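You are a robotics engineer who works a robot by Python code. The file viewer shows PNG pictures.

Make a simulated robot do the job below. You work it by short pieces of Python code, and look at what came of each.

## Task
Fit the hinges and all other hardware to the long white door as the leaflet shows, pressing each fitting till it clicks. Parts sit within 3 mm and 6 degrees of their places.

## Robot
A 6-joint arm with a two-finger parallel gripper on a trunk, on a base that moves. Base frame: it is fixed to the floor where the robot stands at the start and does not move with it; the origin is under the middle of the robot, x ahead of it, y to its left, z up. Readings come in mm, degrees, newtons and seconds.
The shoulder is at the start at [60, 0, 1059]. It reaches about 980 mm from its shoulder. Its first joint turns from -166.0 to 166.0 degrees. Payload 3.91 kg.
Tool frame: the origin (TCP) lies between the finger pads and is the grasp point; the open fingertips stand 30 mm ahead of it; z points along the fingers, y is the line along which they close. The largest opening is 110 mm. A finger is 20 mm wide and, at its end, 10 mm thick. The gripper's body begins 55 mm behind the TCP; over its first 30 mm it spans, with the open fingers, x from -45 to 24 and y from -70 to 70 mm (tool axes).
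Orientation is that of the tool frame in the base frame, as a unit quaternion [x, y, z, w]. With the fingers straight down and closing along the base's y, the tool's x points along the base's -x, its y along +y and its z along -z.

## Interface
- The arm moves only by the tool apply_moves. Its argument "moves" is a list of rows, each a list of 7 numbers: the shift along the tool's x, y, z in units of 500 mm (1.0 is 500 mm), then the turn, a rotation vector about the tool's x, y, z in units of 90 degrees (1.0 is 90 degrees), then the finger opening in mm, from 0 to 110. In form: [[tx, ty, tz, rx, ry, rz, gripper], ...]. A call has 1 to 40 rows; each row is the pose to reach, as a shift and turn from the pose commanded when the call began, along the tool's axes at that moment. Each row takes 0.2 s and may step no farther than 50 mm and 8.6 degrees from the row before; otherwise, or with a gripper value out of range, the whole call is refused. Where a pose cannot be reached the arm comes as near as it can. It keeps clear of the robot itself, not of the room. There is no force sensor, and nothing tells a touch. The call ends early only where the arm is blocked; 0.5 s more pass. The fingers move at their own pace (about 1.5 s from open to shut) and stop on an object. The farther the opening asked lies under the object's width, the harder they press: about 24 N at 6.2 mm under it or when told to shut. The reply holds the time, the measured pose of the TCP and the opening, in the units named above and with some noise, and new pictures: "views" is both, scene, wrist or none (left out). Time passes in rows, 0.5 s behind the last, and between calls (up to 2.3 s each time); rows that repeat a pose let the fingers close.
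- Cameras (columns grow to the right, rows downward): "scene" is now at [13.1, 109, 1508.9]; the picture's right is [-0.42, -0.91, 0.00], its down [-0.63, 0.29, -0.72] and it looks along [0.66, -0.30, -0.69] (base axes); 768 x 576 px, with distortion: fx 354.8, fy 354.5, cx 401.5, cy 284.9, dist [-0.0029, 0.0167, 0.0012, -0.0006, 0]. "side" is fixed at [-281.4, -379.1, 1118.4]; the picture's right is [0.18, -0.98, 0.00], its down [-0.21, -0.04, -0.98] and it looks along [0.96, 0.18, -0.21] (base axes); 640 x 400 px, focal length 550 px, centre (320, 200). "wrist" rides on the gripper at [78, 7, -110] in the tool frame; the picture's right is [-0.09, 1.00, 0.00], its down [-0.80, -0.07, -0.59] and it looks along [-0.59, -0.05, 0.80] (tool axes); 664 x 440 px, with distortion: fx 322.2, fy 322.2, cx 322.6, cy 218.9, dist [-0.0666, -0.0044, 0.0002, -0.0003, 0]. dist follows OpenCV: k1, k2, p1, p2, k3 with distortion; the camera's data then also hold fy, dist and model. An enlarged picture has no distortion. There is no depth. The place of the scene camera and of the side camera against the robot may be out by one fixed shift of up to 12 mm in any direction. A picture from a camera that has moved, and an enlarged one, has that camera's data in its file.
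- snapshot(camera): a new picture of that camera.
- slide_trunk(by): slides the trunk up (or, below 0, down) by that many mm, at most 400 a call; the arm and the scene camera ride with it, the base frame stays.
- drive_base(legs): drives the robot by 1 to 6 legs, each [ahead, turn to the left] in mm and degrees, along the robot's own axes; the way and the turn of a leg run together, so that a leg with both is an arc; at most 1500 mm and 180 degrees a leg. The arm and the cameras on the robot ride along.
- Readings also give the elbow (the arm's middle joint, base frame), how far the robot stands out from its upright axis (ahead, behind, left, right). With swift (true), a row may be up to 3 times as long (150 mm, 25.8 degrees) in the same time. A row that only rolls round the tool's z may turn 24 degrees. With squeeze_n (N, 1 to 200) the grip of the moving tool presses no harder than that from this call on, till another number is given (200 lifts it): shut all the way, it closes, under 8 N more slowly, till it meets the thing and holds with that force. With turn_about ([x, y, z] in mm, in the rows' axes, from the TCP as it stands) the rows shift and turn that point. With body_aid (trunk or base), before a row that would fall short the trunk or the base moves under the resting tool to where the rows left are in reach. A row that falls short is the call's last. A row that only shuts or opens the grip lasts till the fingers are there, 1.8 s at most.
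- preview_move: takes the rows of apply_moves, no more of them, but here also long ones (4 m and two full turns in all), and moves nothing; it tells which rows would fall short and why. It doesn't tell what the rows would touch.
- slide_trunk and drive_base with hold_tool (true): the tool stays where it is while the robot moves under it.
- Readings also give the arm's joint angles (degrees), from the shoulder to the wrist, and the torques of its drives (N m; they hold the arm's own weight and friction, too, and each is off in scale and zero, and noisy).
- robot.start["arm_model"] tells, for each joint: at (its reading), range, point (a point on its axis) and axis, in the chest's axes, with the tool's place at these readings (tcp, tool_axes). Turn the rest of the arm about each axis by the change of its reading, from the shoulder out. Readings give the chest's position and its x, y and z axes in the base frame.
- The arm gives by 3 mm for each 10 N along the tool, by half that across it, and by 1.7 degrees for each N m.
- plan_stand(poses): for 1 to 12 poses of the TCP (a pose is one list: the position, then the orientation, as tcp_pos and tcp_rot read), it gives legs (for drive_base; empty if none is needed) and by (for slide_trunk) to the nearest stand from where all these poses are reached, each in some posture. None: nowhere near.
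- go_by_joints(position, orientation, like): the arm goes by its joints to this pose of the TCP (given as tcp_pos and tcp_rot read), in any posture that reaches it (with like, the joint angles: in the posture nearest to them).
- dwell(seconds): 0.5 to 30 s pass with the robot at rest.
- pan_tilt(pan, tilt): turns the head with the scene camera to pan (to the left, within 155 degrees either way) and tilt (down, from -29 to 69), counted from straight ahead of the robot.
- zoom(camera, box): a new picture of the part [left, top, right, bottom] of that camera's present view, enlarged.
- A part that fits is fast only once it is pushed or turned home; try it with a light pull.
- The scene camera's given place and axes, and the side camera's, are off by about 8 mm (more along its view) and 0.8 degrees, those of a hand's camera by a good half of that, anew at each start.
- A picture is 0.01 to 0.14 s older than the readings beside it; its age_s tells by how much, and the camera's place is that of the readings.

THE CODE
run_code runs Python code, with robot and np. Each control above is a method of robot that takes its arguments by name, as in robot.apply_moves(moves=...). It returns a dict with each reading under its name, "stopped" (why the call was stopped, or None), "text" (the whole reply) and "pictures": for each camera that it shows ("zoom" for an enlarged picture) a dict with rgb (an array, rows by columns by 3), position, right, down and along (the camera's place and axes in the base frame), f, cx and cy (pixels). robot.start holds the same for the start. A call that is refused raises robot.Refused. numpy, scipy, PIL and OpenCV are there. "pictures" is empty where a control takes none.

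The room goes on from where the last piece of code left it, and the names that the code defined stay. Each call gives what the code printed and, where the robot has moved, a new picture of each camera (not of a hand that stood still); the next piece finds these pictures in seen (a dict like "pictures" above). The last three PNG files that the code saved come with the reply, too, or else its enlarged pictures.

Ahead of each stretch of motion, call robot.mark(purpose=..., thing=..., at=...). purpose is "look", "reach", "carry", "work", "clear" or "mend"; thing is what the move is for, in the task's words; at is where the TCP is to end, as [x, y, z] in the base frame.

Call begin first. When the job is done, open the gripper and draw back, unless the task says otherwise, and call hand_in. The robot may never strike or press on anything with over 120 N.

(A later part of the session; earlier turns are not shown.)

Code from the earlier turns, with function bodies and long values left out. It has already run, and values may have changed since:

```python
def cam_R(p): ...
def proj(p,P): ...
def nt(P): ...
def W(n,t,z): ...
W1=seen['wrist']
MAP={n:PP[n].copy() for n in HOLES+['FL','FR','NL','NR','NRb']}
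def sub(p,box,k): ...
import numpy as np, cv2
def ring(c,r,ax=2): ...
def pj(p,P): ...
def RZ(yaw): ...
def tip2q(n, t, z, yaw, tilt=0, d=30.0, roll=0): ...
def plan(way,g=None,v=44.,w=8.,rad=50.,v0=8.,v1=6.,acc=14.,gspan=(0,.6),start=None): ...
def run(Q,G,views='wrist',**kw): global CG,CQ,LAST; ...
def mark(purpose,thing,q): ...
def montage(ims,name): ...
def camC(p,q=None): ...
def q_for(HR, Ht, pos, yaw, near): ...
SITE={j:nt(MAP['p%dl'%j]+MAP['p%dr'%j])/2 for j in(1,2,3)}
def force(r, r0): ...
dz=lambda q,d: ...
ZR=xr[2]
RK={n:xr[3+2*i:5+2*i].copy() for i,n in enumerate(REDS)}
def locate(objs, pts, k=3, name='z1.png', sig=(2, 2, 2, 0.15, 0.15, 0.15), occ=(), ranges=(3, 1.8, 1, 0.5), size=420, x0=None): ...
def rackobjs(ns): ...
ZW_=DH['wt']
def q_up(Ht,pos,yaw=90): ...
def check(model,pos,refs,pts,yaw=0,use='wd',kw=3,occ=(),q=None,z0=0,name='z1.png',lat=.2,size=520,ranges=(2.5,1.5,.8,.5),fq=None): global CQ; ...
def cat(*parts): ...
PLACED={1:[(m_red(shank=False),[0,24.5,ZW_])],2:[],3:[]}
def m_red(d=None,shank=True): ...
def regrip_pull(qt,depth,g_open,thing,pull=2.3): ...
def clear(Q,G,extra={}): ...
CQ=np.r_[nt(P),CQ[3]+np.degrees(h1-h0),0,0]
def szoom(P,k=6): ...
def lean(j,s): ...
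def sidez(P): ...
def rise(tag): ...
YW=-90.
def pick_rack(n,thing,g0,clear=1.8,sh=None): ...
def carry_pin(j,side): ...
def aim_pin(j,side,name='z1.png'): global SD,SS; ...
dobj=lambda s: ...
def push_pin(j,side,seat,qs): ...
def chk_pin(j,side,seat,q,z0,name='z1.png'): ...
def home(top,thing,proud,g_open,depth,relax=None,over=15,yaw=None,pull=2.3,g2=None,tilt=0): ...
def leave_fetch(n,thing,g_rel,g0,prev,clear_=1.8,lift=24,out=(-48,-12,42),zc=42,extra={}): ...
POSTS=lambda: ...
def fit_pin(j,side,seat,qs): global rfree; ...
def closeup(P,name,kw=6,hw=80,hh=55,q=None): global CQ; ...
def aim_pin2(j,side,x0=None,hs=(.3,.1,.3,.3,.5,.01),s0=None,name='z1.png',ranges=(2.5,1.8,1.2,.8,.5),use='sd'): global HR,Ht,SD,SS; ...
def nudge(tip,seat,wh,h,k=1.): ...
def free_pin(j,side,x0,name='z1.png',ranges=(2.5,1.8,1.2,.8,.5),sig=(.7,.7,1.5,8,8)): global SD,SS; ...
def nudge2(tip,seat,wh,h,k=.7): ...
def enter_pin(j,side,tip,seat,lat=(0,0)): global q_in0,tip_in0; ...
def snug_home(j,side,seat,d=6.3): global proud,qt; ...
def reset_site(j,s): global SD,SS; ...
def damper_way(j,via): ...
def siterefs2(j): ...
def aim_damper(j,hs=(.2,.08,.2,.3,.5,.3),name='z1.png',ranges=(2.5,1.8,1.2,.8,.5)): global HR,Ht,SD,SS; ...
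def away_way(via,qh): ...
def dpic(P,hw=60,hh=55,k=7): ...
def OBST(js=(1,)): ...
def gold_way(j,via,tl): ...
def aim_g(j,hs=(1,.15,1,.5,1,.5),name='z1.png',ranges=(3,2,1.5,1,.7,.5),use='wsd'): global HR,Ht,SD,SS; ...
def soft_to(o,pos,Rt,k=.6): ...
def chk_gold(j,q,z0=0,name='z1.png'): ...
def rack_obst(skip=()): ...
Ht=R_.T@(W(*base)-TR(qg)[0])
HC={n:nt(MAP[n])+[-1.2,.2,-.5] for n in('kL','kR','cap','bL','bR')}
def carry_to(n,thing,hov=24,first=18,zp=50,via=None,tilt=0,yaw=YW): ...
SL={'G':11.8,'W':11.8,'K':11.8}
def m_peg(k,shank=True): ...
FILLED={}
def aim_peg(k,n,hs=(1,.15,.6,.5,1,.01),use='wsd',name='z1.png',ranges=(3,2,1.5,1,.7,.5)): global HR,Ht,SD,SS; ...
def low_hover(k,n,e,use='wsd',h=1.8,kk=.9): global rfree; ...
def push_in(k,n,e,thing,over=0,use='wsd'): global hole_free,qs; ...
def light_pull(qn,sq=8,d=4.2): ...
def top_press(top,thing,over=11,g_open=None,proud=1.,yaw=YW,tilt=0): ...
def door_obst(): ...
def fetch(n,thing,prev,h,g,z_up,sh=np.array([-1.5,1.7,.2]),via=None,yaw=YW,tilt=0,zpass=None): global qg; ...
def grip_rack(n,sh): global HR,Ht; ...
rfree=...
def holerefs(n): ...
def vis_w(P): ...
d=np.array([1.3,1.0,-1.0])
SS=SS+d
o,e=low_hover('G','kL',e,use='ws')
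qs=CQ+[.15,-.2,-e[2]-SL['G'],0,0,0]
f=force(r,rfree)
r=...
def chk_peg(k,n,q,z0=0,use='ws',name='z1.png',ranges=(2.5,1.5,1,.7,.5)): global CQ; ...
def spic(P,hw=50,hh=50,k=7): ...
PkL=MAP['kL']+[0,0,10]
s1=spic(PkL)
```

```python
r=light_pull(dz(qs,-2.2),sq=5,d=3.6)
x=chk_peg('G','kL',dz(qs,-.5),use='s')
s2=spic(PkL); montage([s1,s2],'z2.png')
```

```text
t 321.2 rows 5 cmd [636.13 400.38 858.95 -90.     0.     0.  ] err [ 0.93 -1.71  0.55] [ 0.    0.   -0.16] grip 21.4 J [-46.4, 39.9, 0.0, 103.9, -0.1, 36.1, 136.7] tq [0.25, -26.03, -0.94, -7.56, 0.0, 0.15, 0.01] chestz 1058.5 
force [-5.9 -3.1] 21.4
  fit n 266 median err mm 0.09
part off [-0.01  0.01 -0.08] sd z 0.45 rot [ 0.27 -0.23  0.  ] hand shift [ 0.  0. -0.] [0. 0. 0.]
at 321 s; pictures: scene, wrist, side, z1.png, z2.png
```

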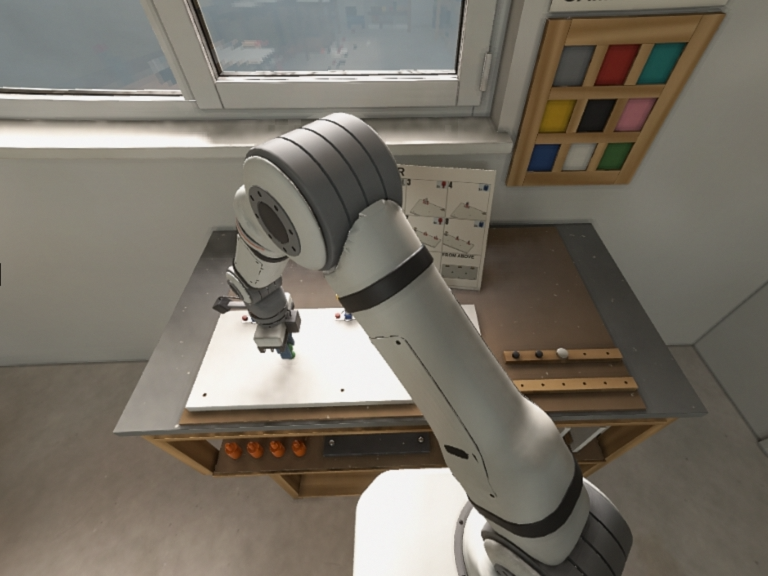

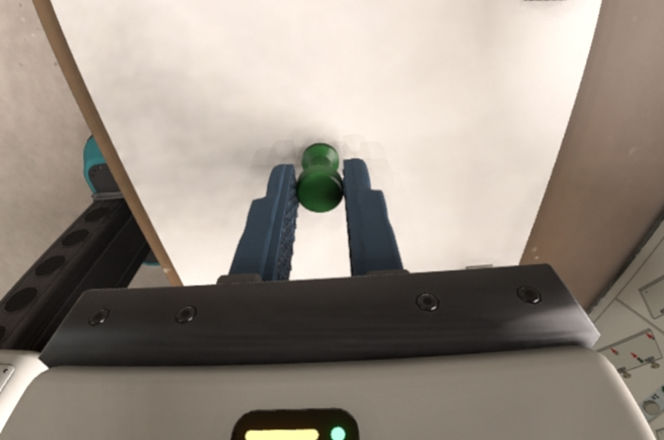

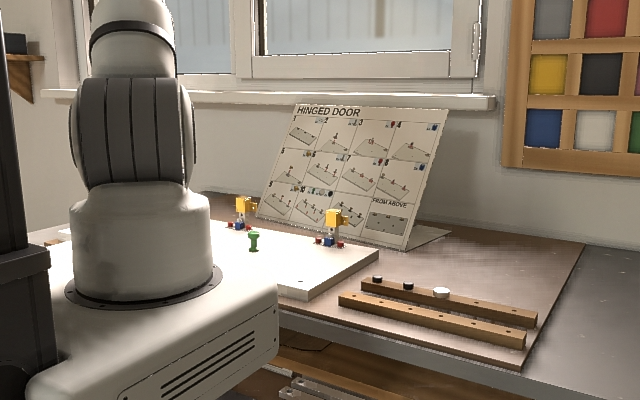

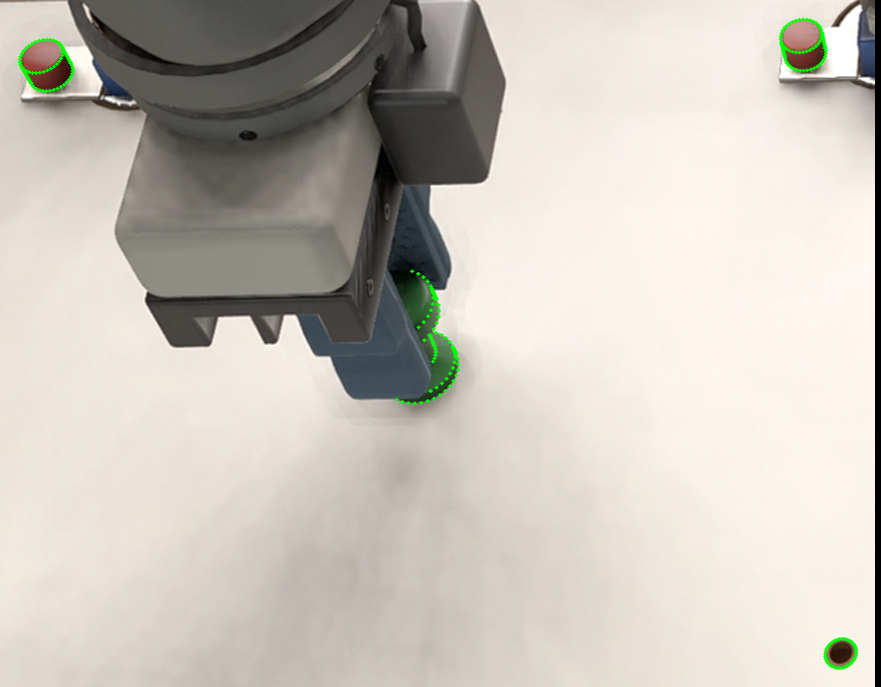

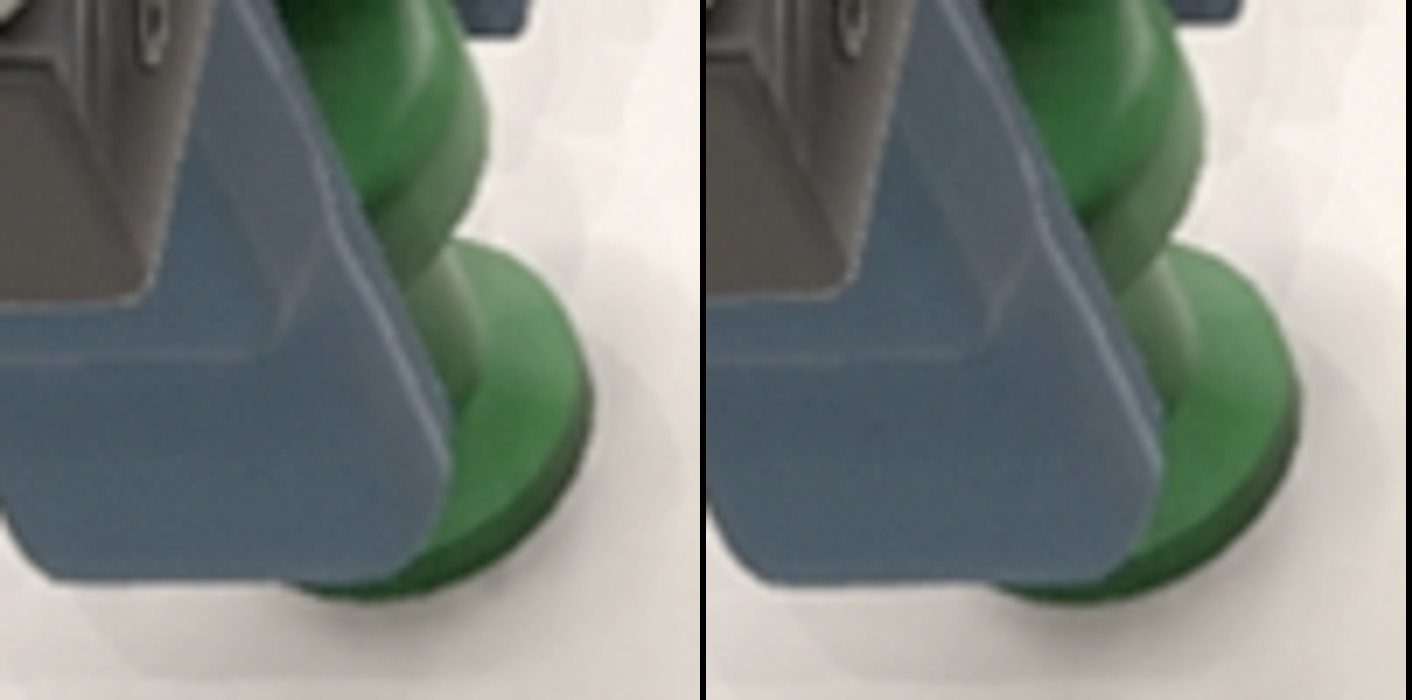

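```python
FILLED['kL']='G'
mark('clear','green knob',dz(CQ,36)); r=run(np.array([CQ]),np.array([32.]),views='none',squeeze_n=200)
r=fetch('Wh','white cap','green knob',2.0,36,898,via=[np.array([628,60,898,-90,0,0])],sh=np.array([-1.7,1.7,-.2]))
sh=locate(rackobjs(['Wh','K2']),[W(*RK['Wh'],ZR+4),W(*RK['K2'],ZR+4)],k=4,x0=[-1.7,1.7,-.2])
print(PLACED[1][0][1:],[p[1] for p in PLACED[1]])
ims=[spic(W(*(SITE[j]+[0,0,28])),75,75,4) for j in (1,2,3)]; montage(ims,'z2.png')
```

```text
t 321.7 rows 1 cmd [636.13 400.38 858.95 -90.     0.     0.  ] err [ 1.14 -0.88  2.95] [ 0.    0.   -0.16] grip 32.6 J [-46.4, 39.7, 0.0, 103.8, -0.1, 36.4, 136.7] tq [-0.22, -22.78, -1.37, -5.69, 0.11, 0.01, 0.11] chestz 1058.6 
19 rows {'leaf': (172, 'finger', 12), 'sill': (346, 'hand', 1), 'wall': (381, 'hand', 1), 'door': (-2, 'finger', 18), 'p1': (94, 'hand', 0), 'p2': (83, 'finger', 4), 'p3': (89, 'finger', 9), 'g1': (82, 'hand', 0), 'g2': (80, 'finger', 3), 'g3': (86, 'finger', 9), 'kR': (27, 'finger', 7), 'kL': (7, 'finger', 0), 'K1': (42, 'finger', 13), 'K2': (29, 'finger', 18)} 
Jmin [-46.37  20.12   0.   103.69  -0.    20.27  58.81] Jmax [ 31.28  38.72   0.   135.74   0.01  39.87 136.45] max step [6.63 2.81 0.   5.49 0.   2.71 6.63]
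t 326.0 rows 19 cmd [ 619.91 -201.08  835.49  -90.      0.      0.  ] err [ 1.16 -1.61  0.01] [ 0.13  0.19 -0.16] grip 36.3 J [31.4, 32.9, 0.0, 126.7, 0.5, 20.6, 58.3] tq [-0.15, -19.28, -1.28, -4.33, -0.06, 0.18, 0.12] chestz 1058.6 
  fit n 147 median err mm 0.05
shift [-2.23  2.02  0.88] rot [-0.01 -0.01  0.13] sd [0.05 0.08 0.21]
([0, 24.5, 1.8],) [[0, 24.5, 1.8], [0, -24.5, 1.8], [-0.5, 0, -8.5], [15.0, 0, 35.05]]
at 326 s; pictures: scene, wrist, side, z1.png, z2.png
```

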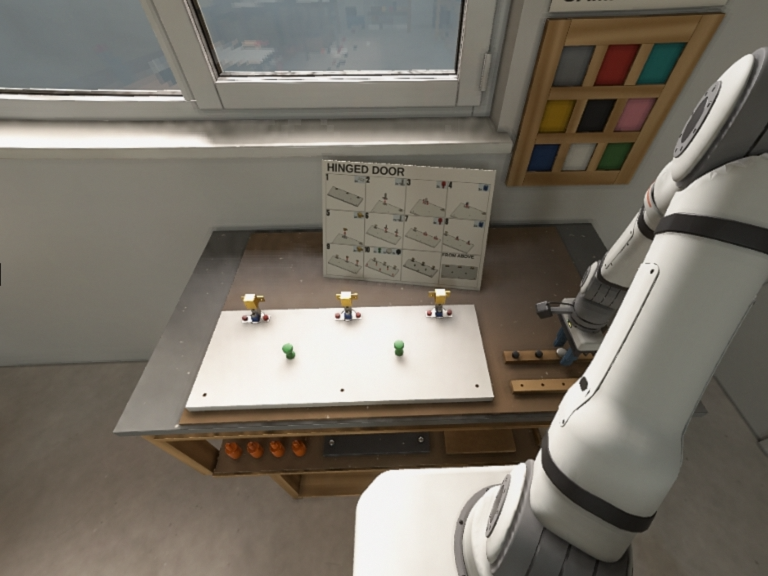

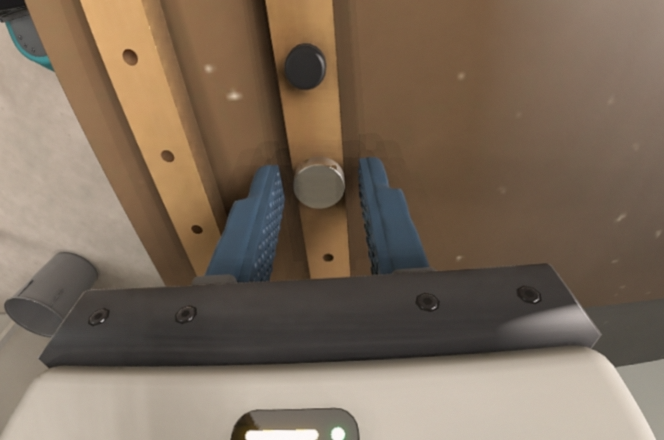

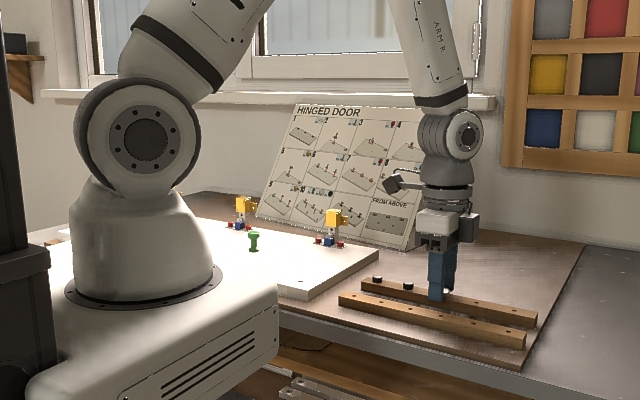

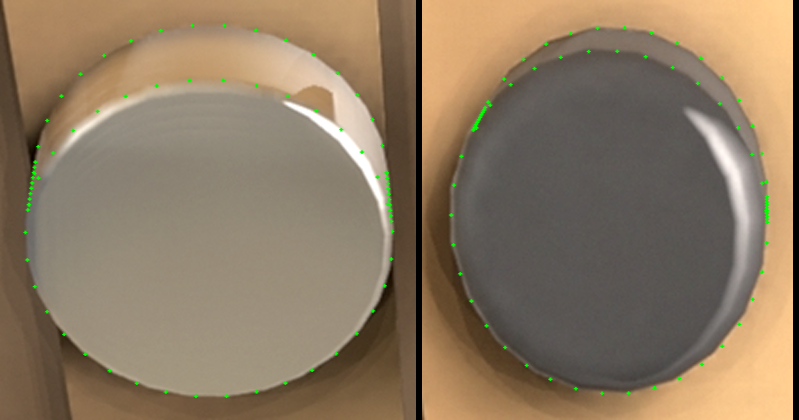

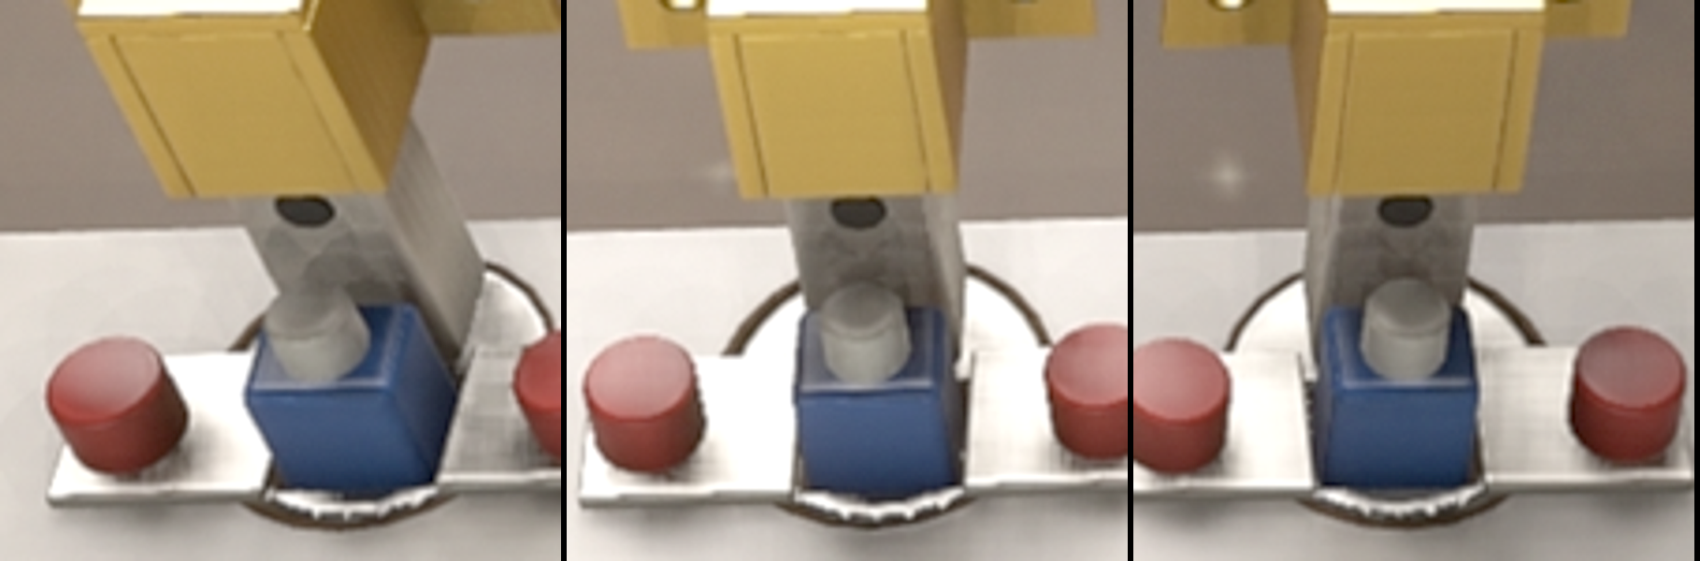

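```python
import inspect
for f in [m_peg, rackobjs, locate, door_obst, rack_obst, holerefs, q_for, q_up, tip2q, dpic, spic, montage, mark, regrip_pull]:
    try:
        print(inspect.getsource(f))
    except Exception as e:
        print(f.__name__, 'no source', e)
from PIL import Image
p=robot.snapshot(camera='wrist')['pictures']['wrist']; Image.fromarray(p['rgb']).resize((1328,880)).save('a.png')
p=robot.snapshot(camera='scene')['pictures']['scene']; Image.fromarray(p['rgb']).resize((1536,1152)).save('b.png')
p=robot.snapshot(camera='side')['pictures']['side']; Image.fromarray(p['rgb']).resize((1280,800)).save('c.png')
```

```text
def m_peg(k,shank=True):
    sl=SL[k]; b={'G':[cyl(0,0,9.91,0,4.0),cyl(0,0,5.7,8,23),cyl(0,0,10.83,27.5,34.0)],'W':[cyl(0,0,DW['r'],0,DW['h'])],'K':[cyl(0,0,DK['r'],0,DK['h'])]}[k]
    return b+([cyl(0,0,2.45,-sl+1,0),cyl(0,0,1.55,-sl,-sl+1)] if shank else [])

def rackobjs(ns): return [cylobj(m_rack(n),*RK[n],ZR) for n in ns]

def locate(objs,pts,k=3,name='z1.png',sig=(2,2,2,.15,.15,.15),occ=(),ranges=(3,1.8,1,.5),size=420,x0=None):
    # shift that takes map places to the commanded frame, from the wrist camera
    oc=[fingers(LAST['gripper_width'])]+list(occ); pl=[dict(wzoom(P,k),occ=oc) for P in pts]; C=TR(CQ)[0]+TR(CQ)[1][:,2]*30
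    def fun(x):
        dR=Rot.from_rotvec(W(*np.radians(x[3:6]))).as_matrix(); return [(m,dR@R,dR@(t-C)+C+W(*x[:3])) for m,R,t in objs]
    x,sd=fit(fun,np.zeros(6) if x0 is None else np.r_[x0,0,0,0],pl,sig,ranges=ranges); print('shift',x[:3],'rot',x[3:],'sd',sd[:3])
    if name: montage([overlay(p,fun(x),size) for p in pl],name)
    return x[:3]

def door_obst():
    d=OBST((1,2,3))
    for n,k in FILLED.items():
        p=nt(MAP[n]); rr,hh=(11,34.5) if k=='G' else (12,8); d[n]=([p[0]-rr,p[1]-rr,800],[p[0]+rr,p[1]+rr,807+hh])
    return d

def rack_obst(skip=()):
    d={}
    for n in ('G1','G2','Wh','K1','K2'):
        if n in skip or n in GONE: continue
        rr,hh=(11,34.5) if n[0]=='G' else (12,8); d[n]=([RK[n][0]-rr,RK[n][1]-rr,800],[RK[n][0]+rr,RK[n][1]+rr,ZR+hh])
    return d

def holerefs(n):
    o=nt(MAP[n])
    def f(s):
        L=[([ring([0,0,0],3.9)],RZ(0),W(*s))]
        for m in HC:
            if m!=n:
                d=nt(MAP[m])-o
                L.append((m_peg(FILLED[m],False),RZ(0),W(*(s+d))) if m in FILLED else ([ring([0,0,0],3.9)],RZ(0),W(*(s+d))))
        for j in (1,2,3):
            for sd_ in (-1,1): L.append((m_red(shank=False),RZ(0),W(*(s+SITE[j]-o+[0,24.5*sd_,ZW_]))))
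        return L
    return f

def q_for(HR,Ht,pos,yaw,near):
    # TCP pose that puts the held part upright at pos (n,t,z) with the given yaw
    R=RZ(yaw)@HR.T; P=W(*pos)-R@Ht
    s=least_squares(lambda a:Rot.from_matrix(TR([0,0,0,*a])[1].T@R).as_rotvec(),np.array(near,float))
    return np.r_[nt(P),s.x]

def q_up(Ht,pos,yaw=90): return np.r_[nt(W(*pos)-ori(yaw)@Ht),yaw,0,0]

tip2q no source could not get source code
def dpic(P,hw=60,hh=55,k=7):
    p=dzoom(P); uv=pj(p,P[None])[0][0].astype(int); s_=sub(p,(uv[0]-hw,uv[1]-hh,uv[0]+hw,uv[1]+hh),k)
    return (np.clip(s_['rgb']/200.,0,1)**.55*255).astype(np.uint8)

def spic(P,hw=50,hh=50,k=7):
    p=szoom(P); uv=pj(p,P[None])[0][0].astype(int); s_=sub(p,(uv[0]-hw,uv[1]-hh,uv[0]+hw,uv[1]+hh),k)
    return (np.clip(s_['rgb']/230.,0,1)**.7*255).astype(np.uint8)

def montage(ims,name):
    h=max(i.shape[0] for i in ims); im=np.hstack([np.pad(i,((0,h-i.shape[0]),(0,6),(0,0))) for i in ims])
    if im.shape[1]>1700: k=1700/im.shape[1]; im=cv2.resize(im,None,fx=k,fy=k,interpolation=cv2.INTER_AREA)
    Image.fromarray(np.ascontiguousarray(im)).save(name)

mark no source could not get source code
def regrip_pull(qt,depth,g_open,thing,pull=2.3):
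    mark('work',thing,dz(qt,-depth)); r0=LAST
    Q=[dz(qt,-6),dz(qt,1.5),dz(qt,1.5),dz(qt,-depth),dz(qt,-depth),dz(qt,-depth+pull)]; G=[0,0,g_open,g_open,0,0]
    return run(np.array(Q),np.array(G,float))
at 326 s; pictures: a.png, b.png, c.png
```

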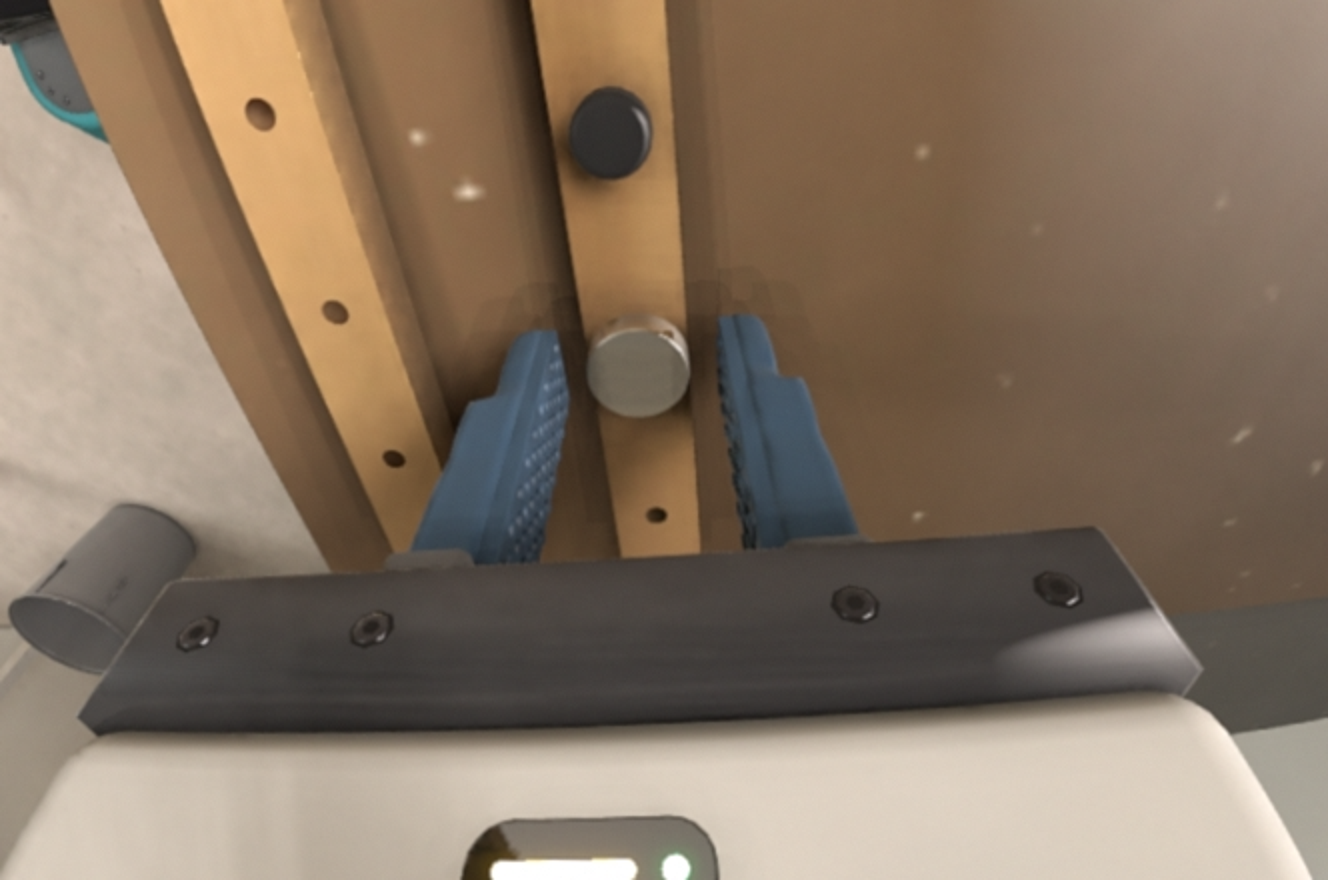

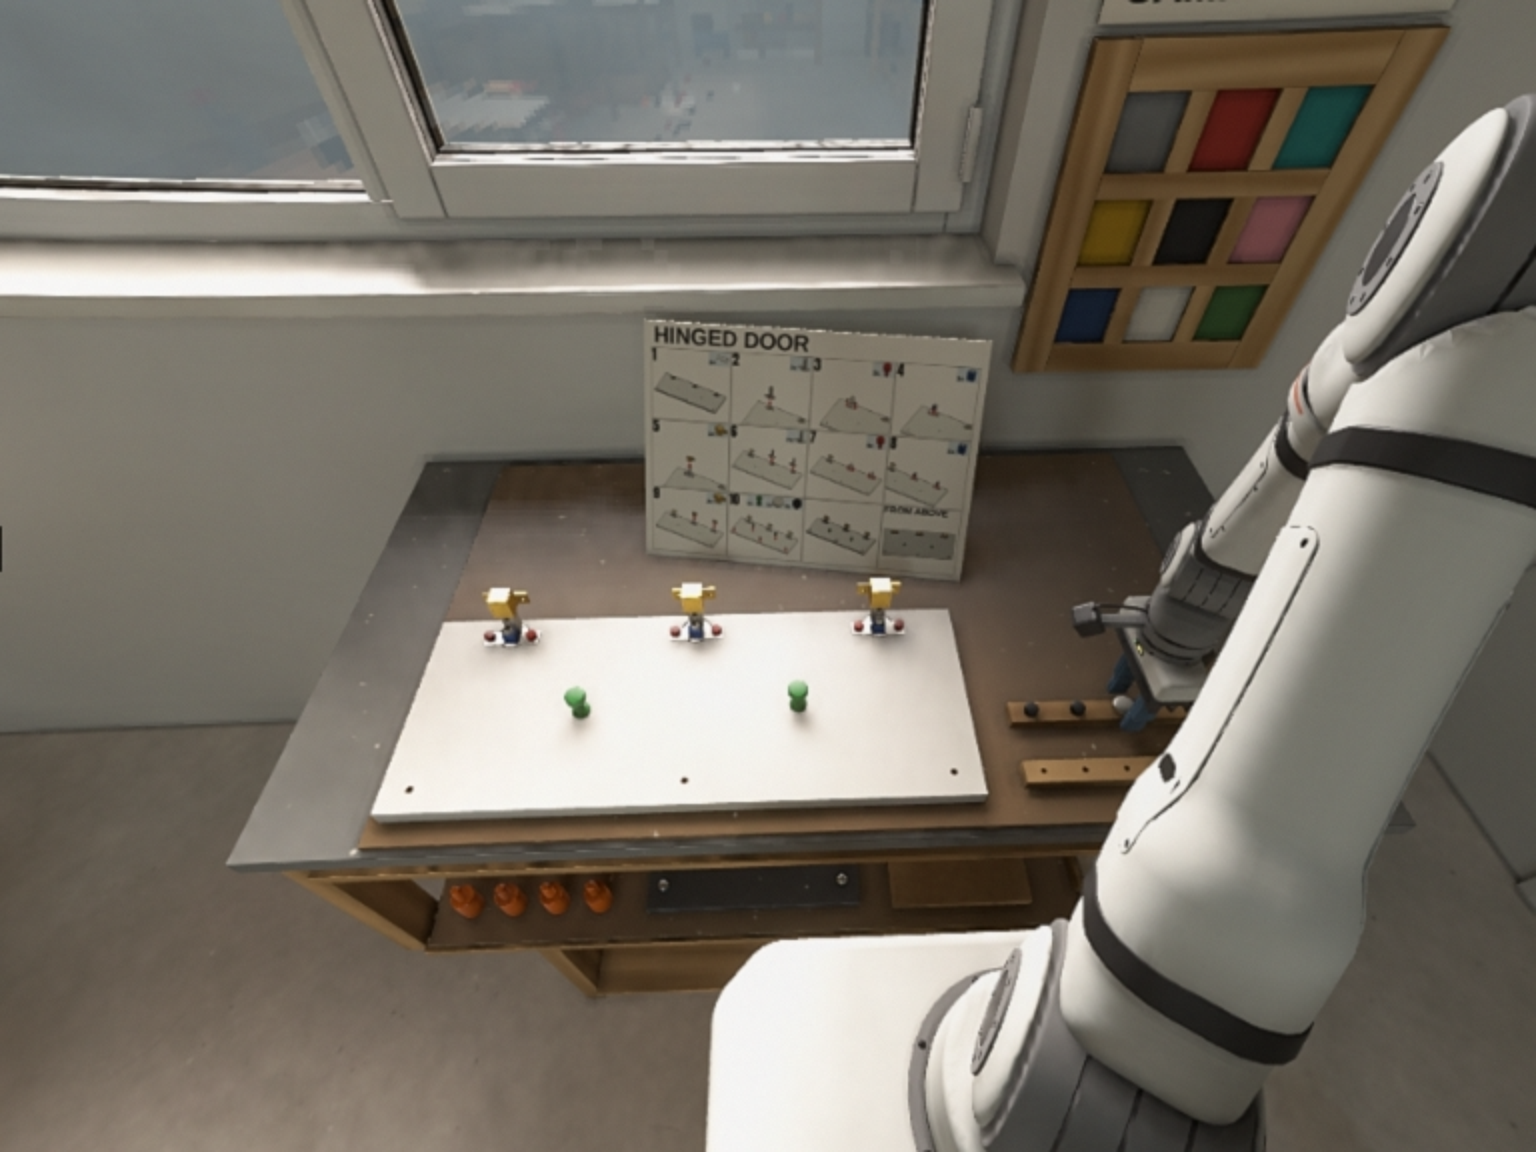

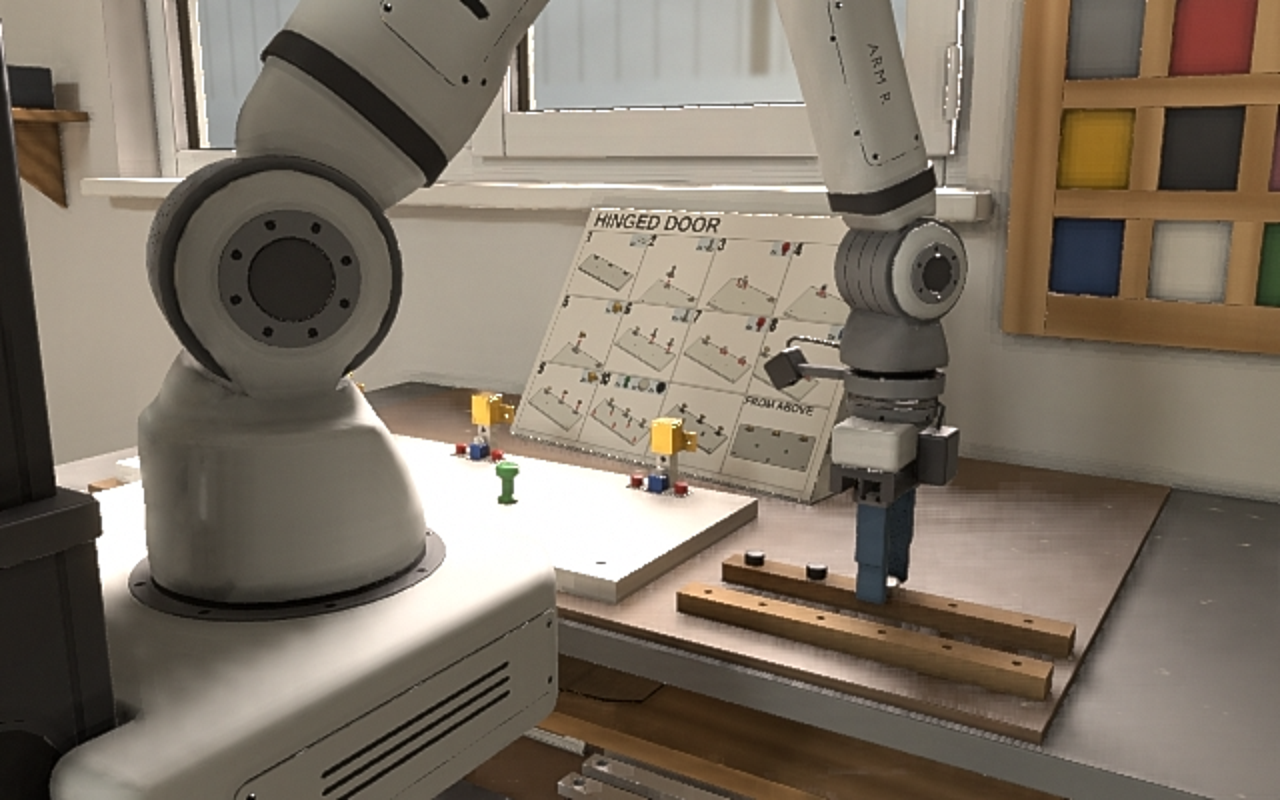

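```python
p=robot.zoom(camera='scene',box=[360,240,490,295])['pictures']['zoom']; Image.fromarray(p['rgb']).resize((1536,int(1536*p['rgb'].shape[0]/p['rgb'].shape[1])),Image.LANCZOS).save('a.png'); print(p['rgb'].shape)
p=robot.zoom(camera='side',box=[290,180,420,245])['pictures']['zoom']; Image.fromarray(p['rgb']).resize((1536,int(1536*p['rgb'].shape[0]/p['rgb'].shape[1])),Image.LANCZOS).save('b.png')
```

```text
(576, 768, 3)
at 326 s; pictures: a.png, b.png
```

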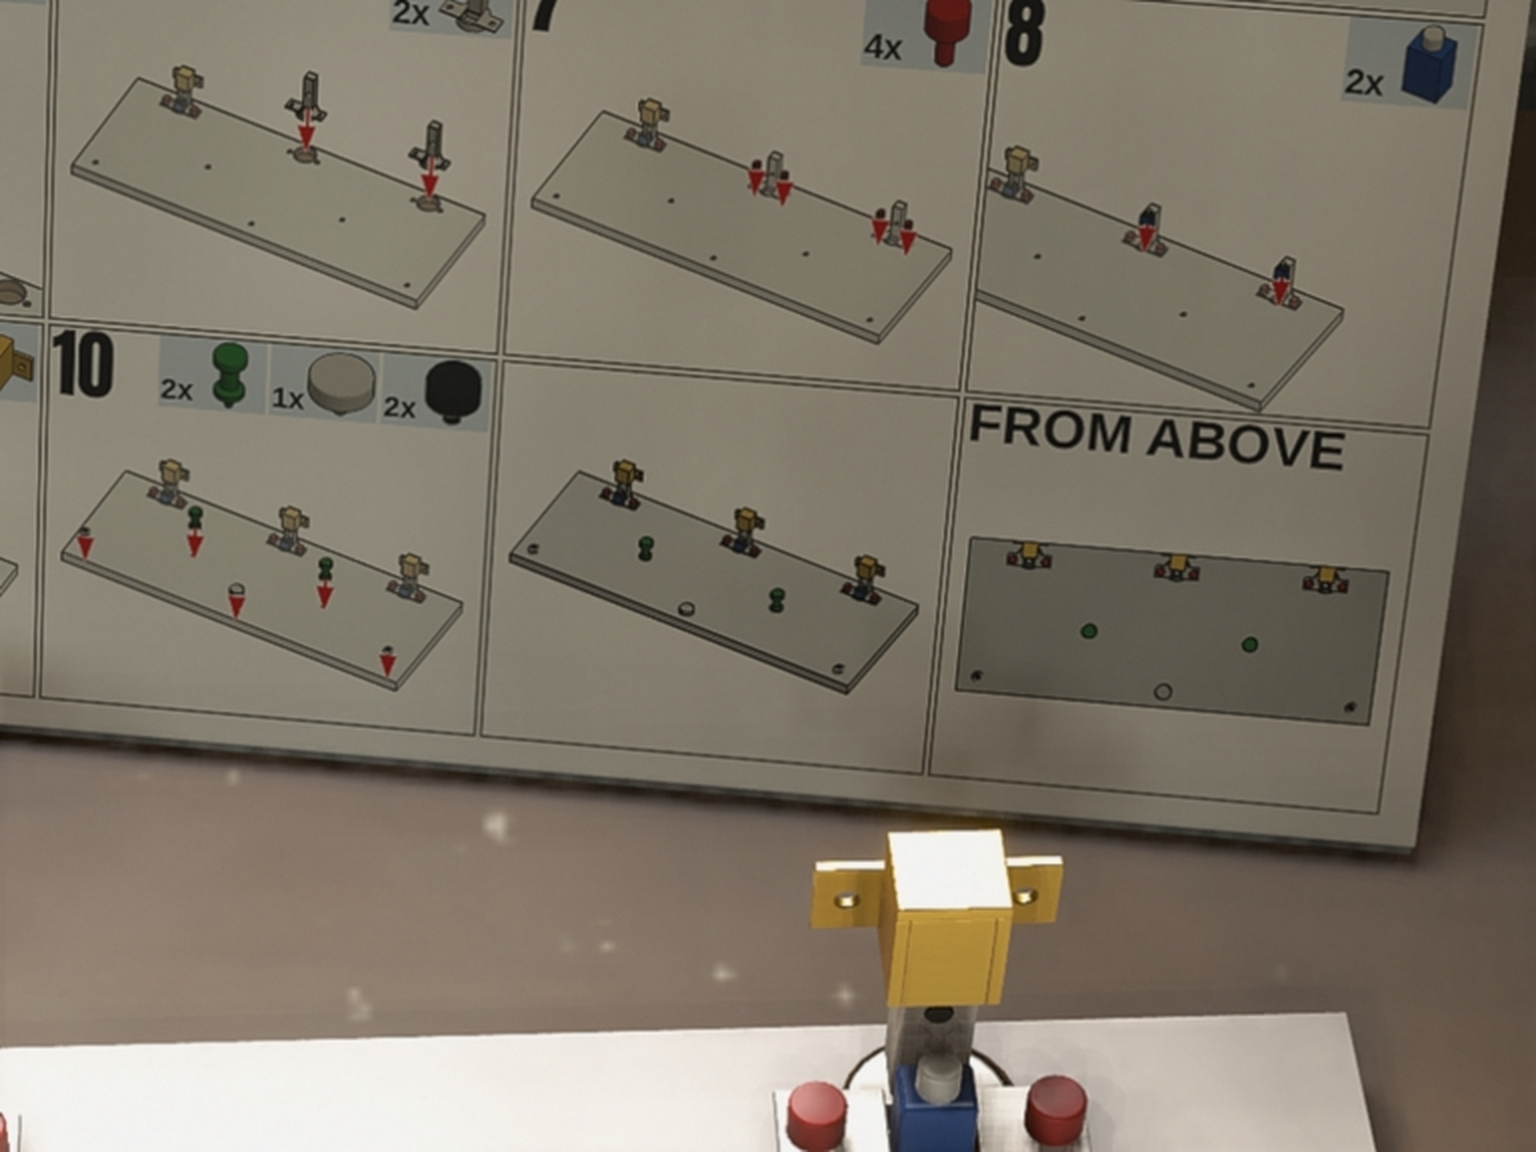

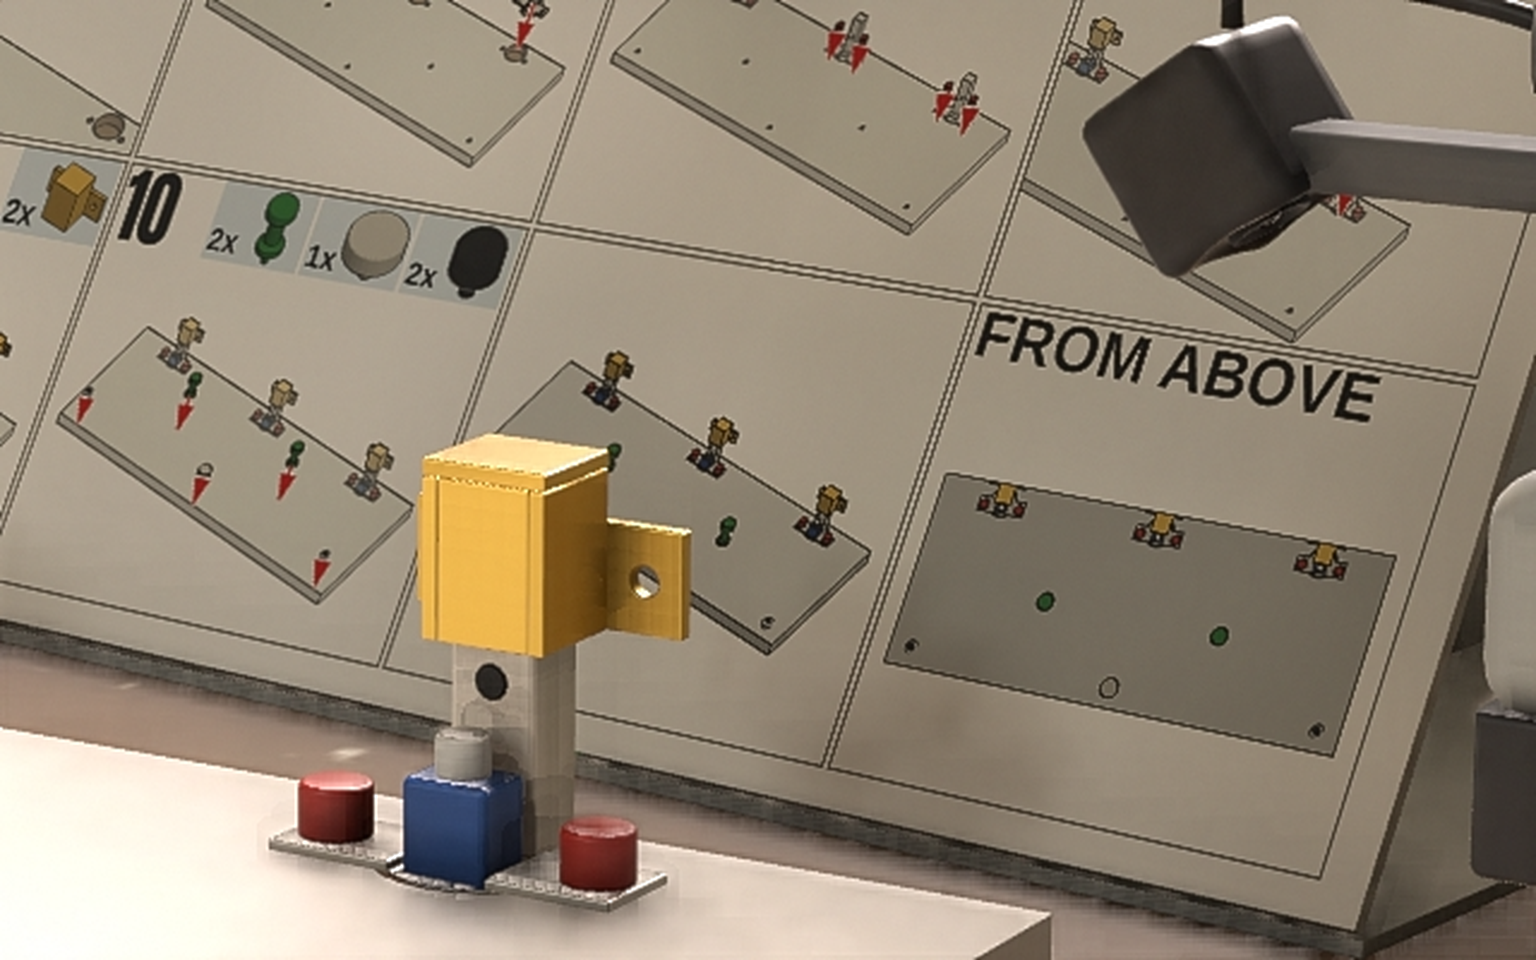

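```python
r=grip_rack('Wh',sh)
print(r['text'][:600])
hov=28
qh=q_up(Ht,HC['cap']+[0,0,hov],YW); print(qh)
via=[np.r_[612,20,CQ[2]+62,YW,0,0],np.r_[575,190,CQ[2]+62,YW,0,0]]
Q1,G1=plan([dz(CQ,18)],0,v=10,v0=4,v1=10)
Q2,G2=plan([dz(CQ,55)]+via+[dz(qh,26),qh],0,start=Q1[-1],v0=12,rad=[22,60,60,18],v1=4)
Q,G=cat((Q1,G1),(Q2,G2)); ob=door_obst(); ob.update(rack_obst()); J=clear(Q,G,ob); print(np.round(Q[:,:3]))
```

```text
t 326.8 rows 1 cmd [ 619.91 -201.08  835.49  -90.      0.      0.  ] err [ 1.   -1.47 -0.19] [ 0.13  0.19 -0.16] grip 22.4 J [31.4, 32.9, 0.0, 126.7, 0.5, 20.5, 58.3] tq [-0.17, -18.98, -1.4, -5.08, 0.09, 0.19, 0.15] chestz 1058.5 
22.4
[ 0.32  0.   30.92]
clock: 326.8
tcp_pos: [503.9, -415.5, 835.3]
tcp_rot: [0.827, 0.562, 0.0, -0.002]
gripper_width: 22.4
joint angles: [31.4, 32.9, 0.0, 126.7, 0.5, 20.5, 58.3]
joint torques: [-0.17, -18.98, -1.4, -5.08, 0.09, 0.19, 0.15]
elbow: [404.5, -286.6, 1376.9]
joints allow a turn about the tool's z of: [110.0, -230.0]
trunk travel left (down, up): [-484.0, 126.0]
robot x, y, heading: [199.9, -67.0, -21.5]
stands out: [471.0, 260.0, 263.0, 271.0]
chest position: [198.2, -66.2, 1058.5]
chest axes: [[0.9314, -0.3641, -0.0001], [0.3641, 0.9314, 0.0], [0.0001, 0.0, 1.0]]
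head pan, tilt: [-3.0, 48.0]
[550.24 279.71 865.17 -90.     0.     0.  ]
17 rows {'leaf': (187, 'hand', 5), 'sill': (364, 'hand', 3), 'wall': (397, 'hand', 0), 'door': (6, 'finger', 0), 'p1': (229, 'cam', 16), 'p2': (134, 'hand', 16), 'p3': (103, 'hand', 8), 'g1': (215, 'hand', 16), 'g2': (130, 'hand', 16), 'g3': (101, 'hand', 7), 'kR': (43, 'finger', 11), 'kL': (115, 'hand', 16), 'K1': (52, 'finger', 5), 'K2': (29, 'finger', 0)} 
Jmin [-43.3   17.85   0.   126.95  -0.    21.4   58.81] Jmax [ 31.28  31.61   0.   139.02   0.02  27.21 133.38] max step [7.11 3.53 0.   3.32 0.   2.52 7.11]
[[ 620. -201.  844.]
 [ 620. -201.  853.]
 [ 620. -201.  871.]
 [ 619. -182.  891.]
 [ 618. -141.  892.]
 [ 616.  -98.  894.]
 [ 615.  -56.  895.]
 [ 613.  -14.  896.]
 [ 608.   27.  897.]
 [ 601.   69.  897.]
 [ 592.  110.  897.]
 [ 583.  151.  897.]
 [ 574.  192.  897.]
 [ 563.  233.  894.]
 [ 554.  267.  892.]
 [ 550.  280.  875.]
 [ 550.  280.  865.]]
at 327 s; pictures: scene, wrist, side
```

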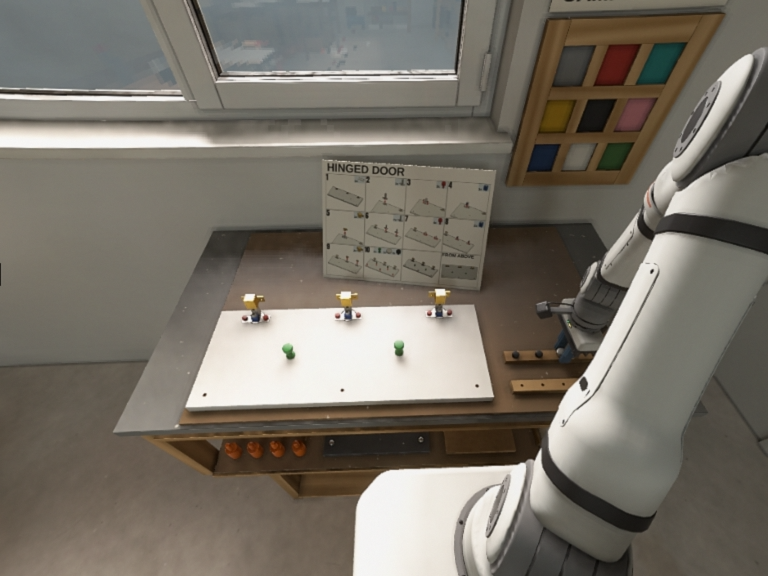

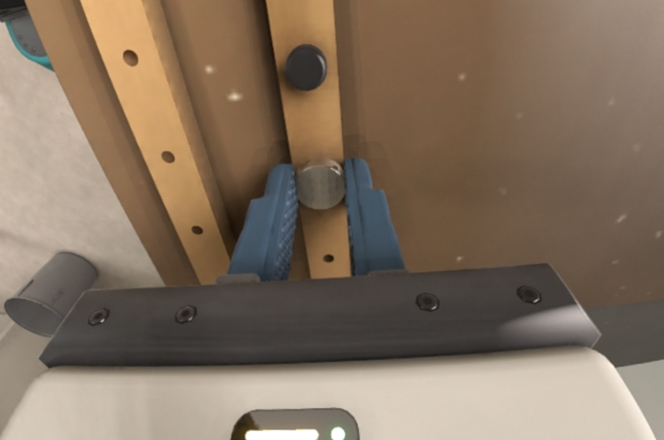

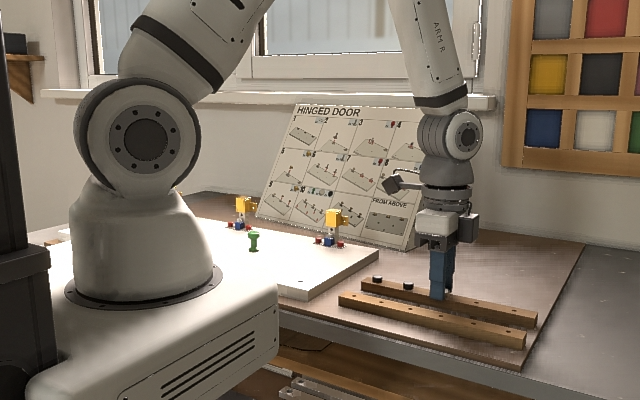

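```python
via=[np.r_[612,20,CQ[2]+58,YW,0,0],np.r_[575,190,CQ[2]+58,YW,0,0]]
Q,G=carry_to('cap','white cap',hov=28,first=18,zp=54,via=via)
J=clear(Q,G,ob)
r=run(Q,G); rfree=r
SS=np.array([-1.3,.5,-.7]); SD=np.array([-1.3,.5,-.7])
o,e=aim_peg('W','cap',use='ws'); print(HC['cap'])
```

```text
17 rows {'leaf': (186, 'hand', 5), 'sill': (364, 'hand', 3), 'wall': (397, 'hand', 0), 'door': (6, 'finger', 0), 'p1': (229, 'cam', 16), 'p2': (134, 'hand', 16), 'p3': (100, 'hand', 8), 'g1': (215, 'hand', 16), 'g2': (130, 'hand', 12), 'g3': (98, 'hand', 7), 'kR': (41, 'finger', 11), 'kL': (115, 'hand', 16), 'K1': (49, 'finger', 5), 'K2': (29, 'finger', 0)} 
Jmin [-43.3   18.48   0.   126.95  -0.    21.4   58.81] Jmax [ 31.28  31.61   0.   139.11   0.02  26.98 133.38] max step [7.11 3.41 0.   3.32 0.   2.51 7.11]
t 330.7 rows 17 cmd [550.24 279.71 865.17 -90.     0.     0.  ] err [ 1.99 -0.42  2.63] [ 0.22  0.12 -0.16] grip 22.4 J [-43.1, 26.4, 0.0, 131.1, 0.6, 22.4, 132.8] tq [0.27, -17.81, -1.1, -4.48, 0.1, 0.06, 0.05] chestz 1058.6 
  fit n 456 median err mm 0.11
in hand [-0.56 -0.08  0.09 -0.1   0.86  0.  ] sd [0.27 0.09 0.45 0.48 0.69 0.01] 
site [550.78 280.27 805.62] change [ 0.55  0.23 -0.63] sd [0.09 0.16 0.35] rot [0.04 0.01 0.03] cams [-1.18  1.07 -0.88 -1.3   0.5  -0.7 ]
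TIP rel hole [-0.6  -0.56 16.75] lean (n,t) [-0.1  -0.86] Ht [-0.18 -0.07 31.  ] 2
[550.78 280.27 805.62]
at 331 s; pictures: scene, wrist, side, z1.png
```

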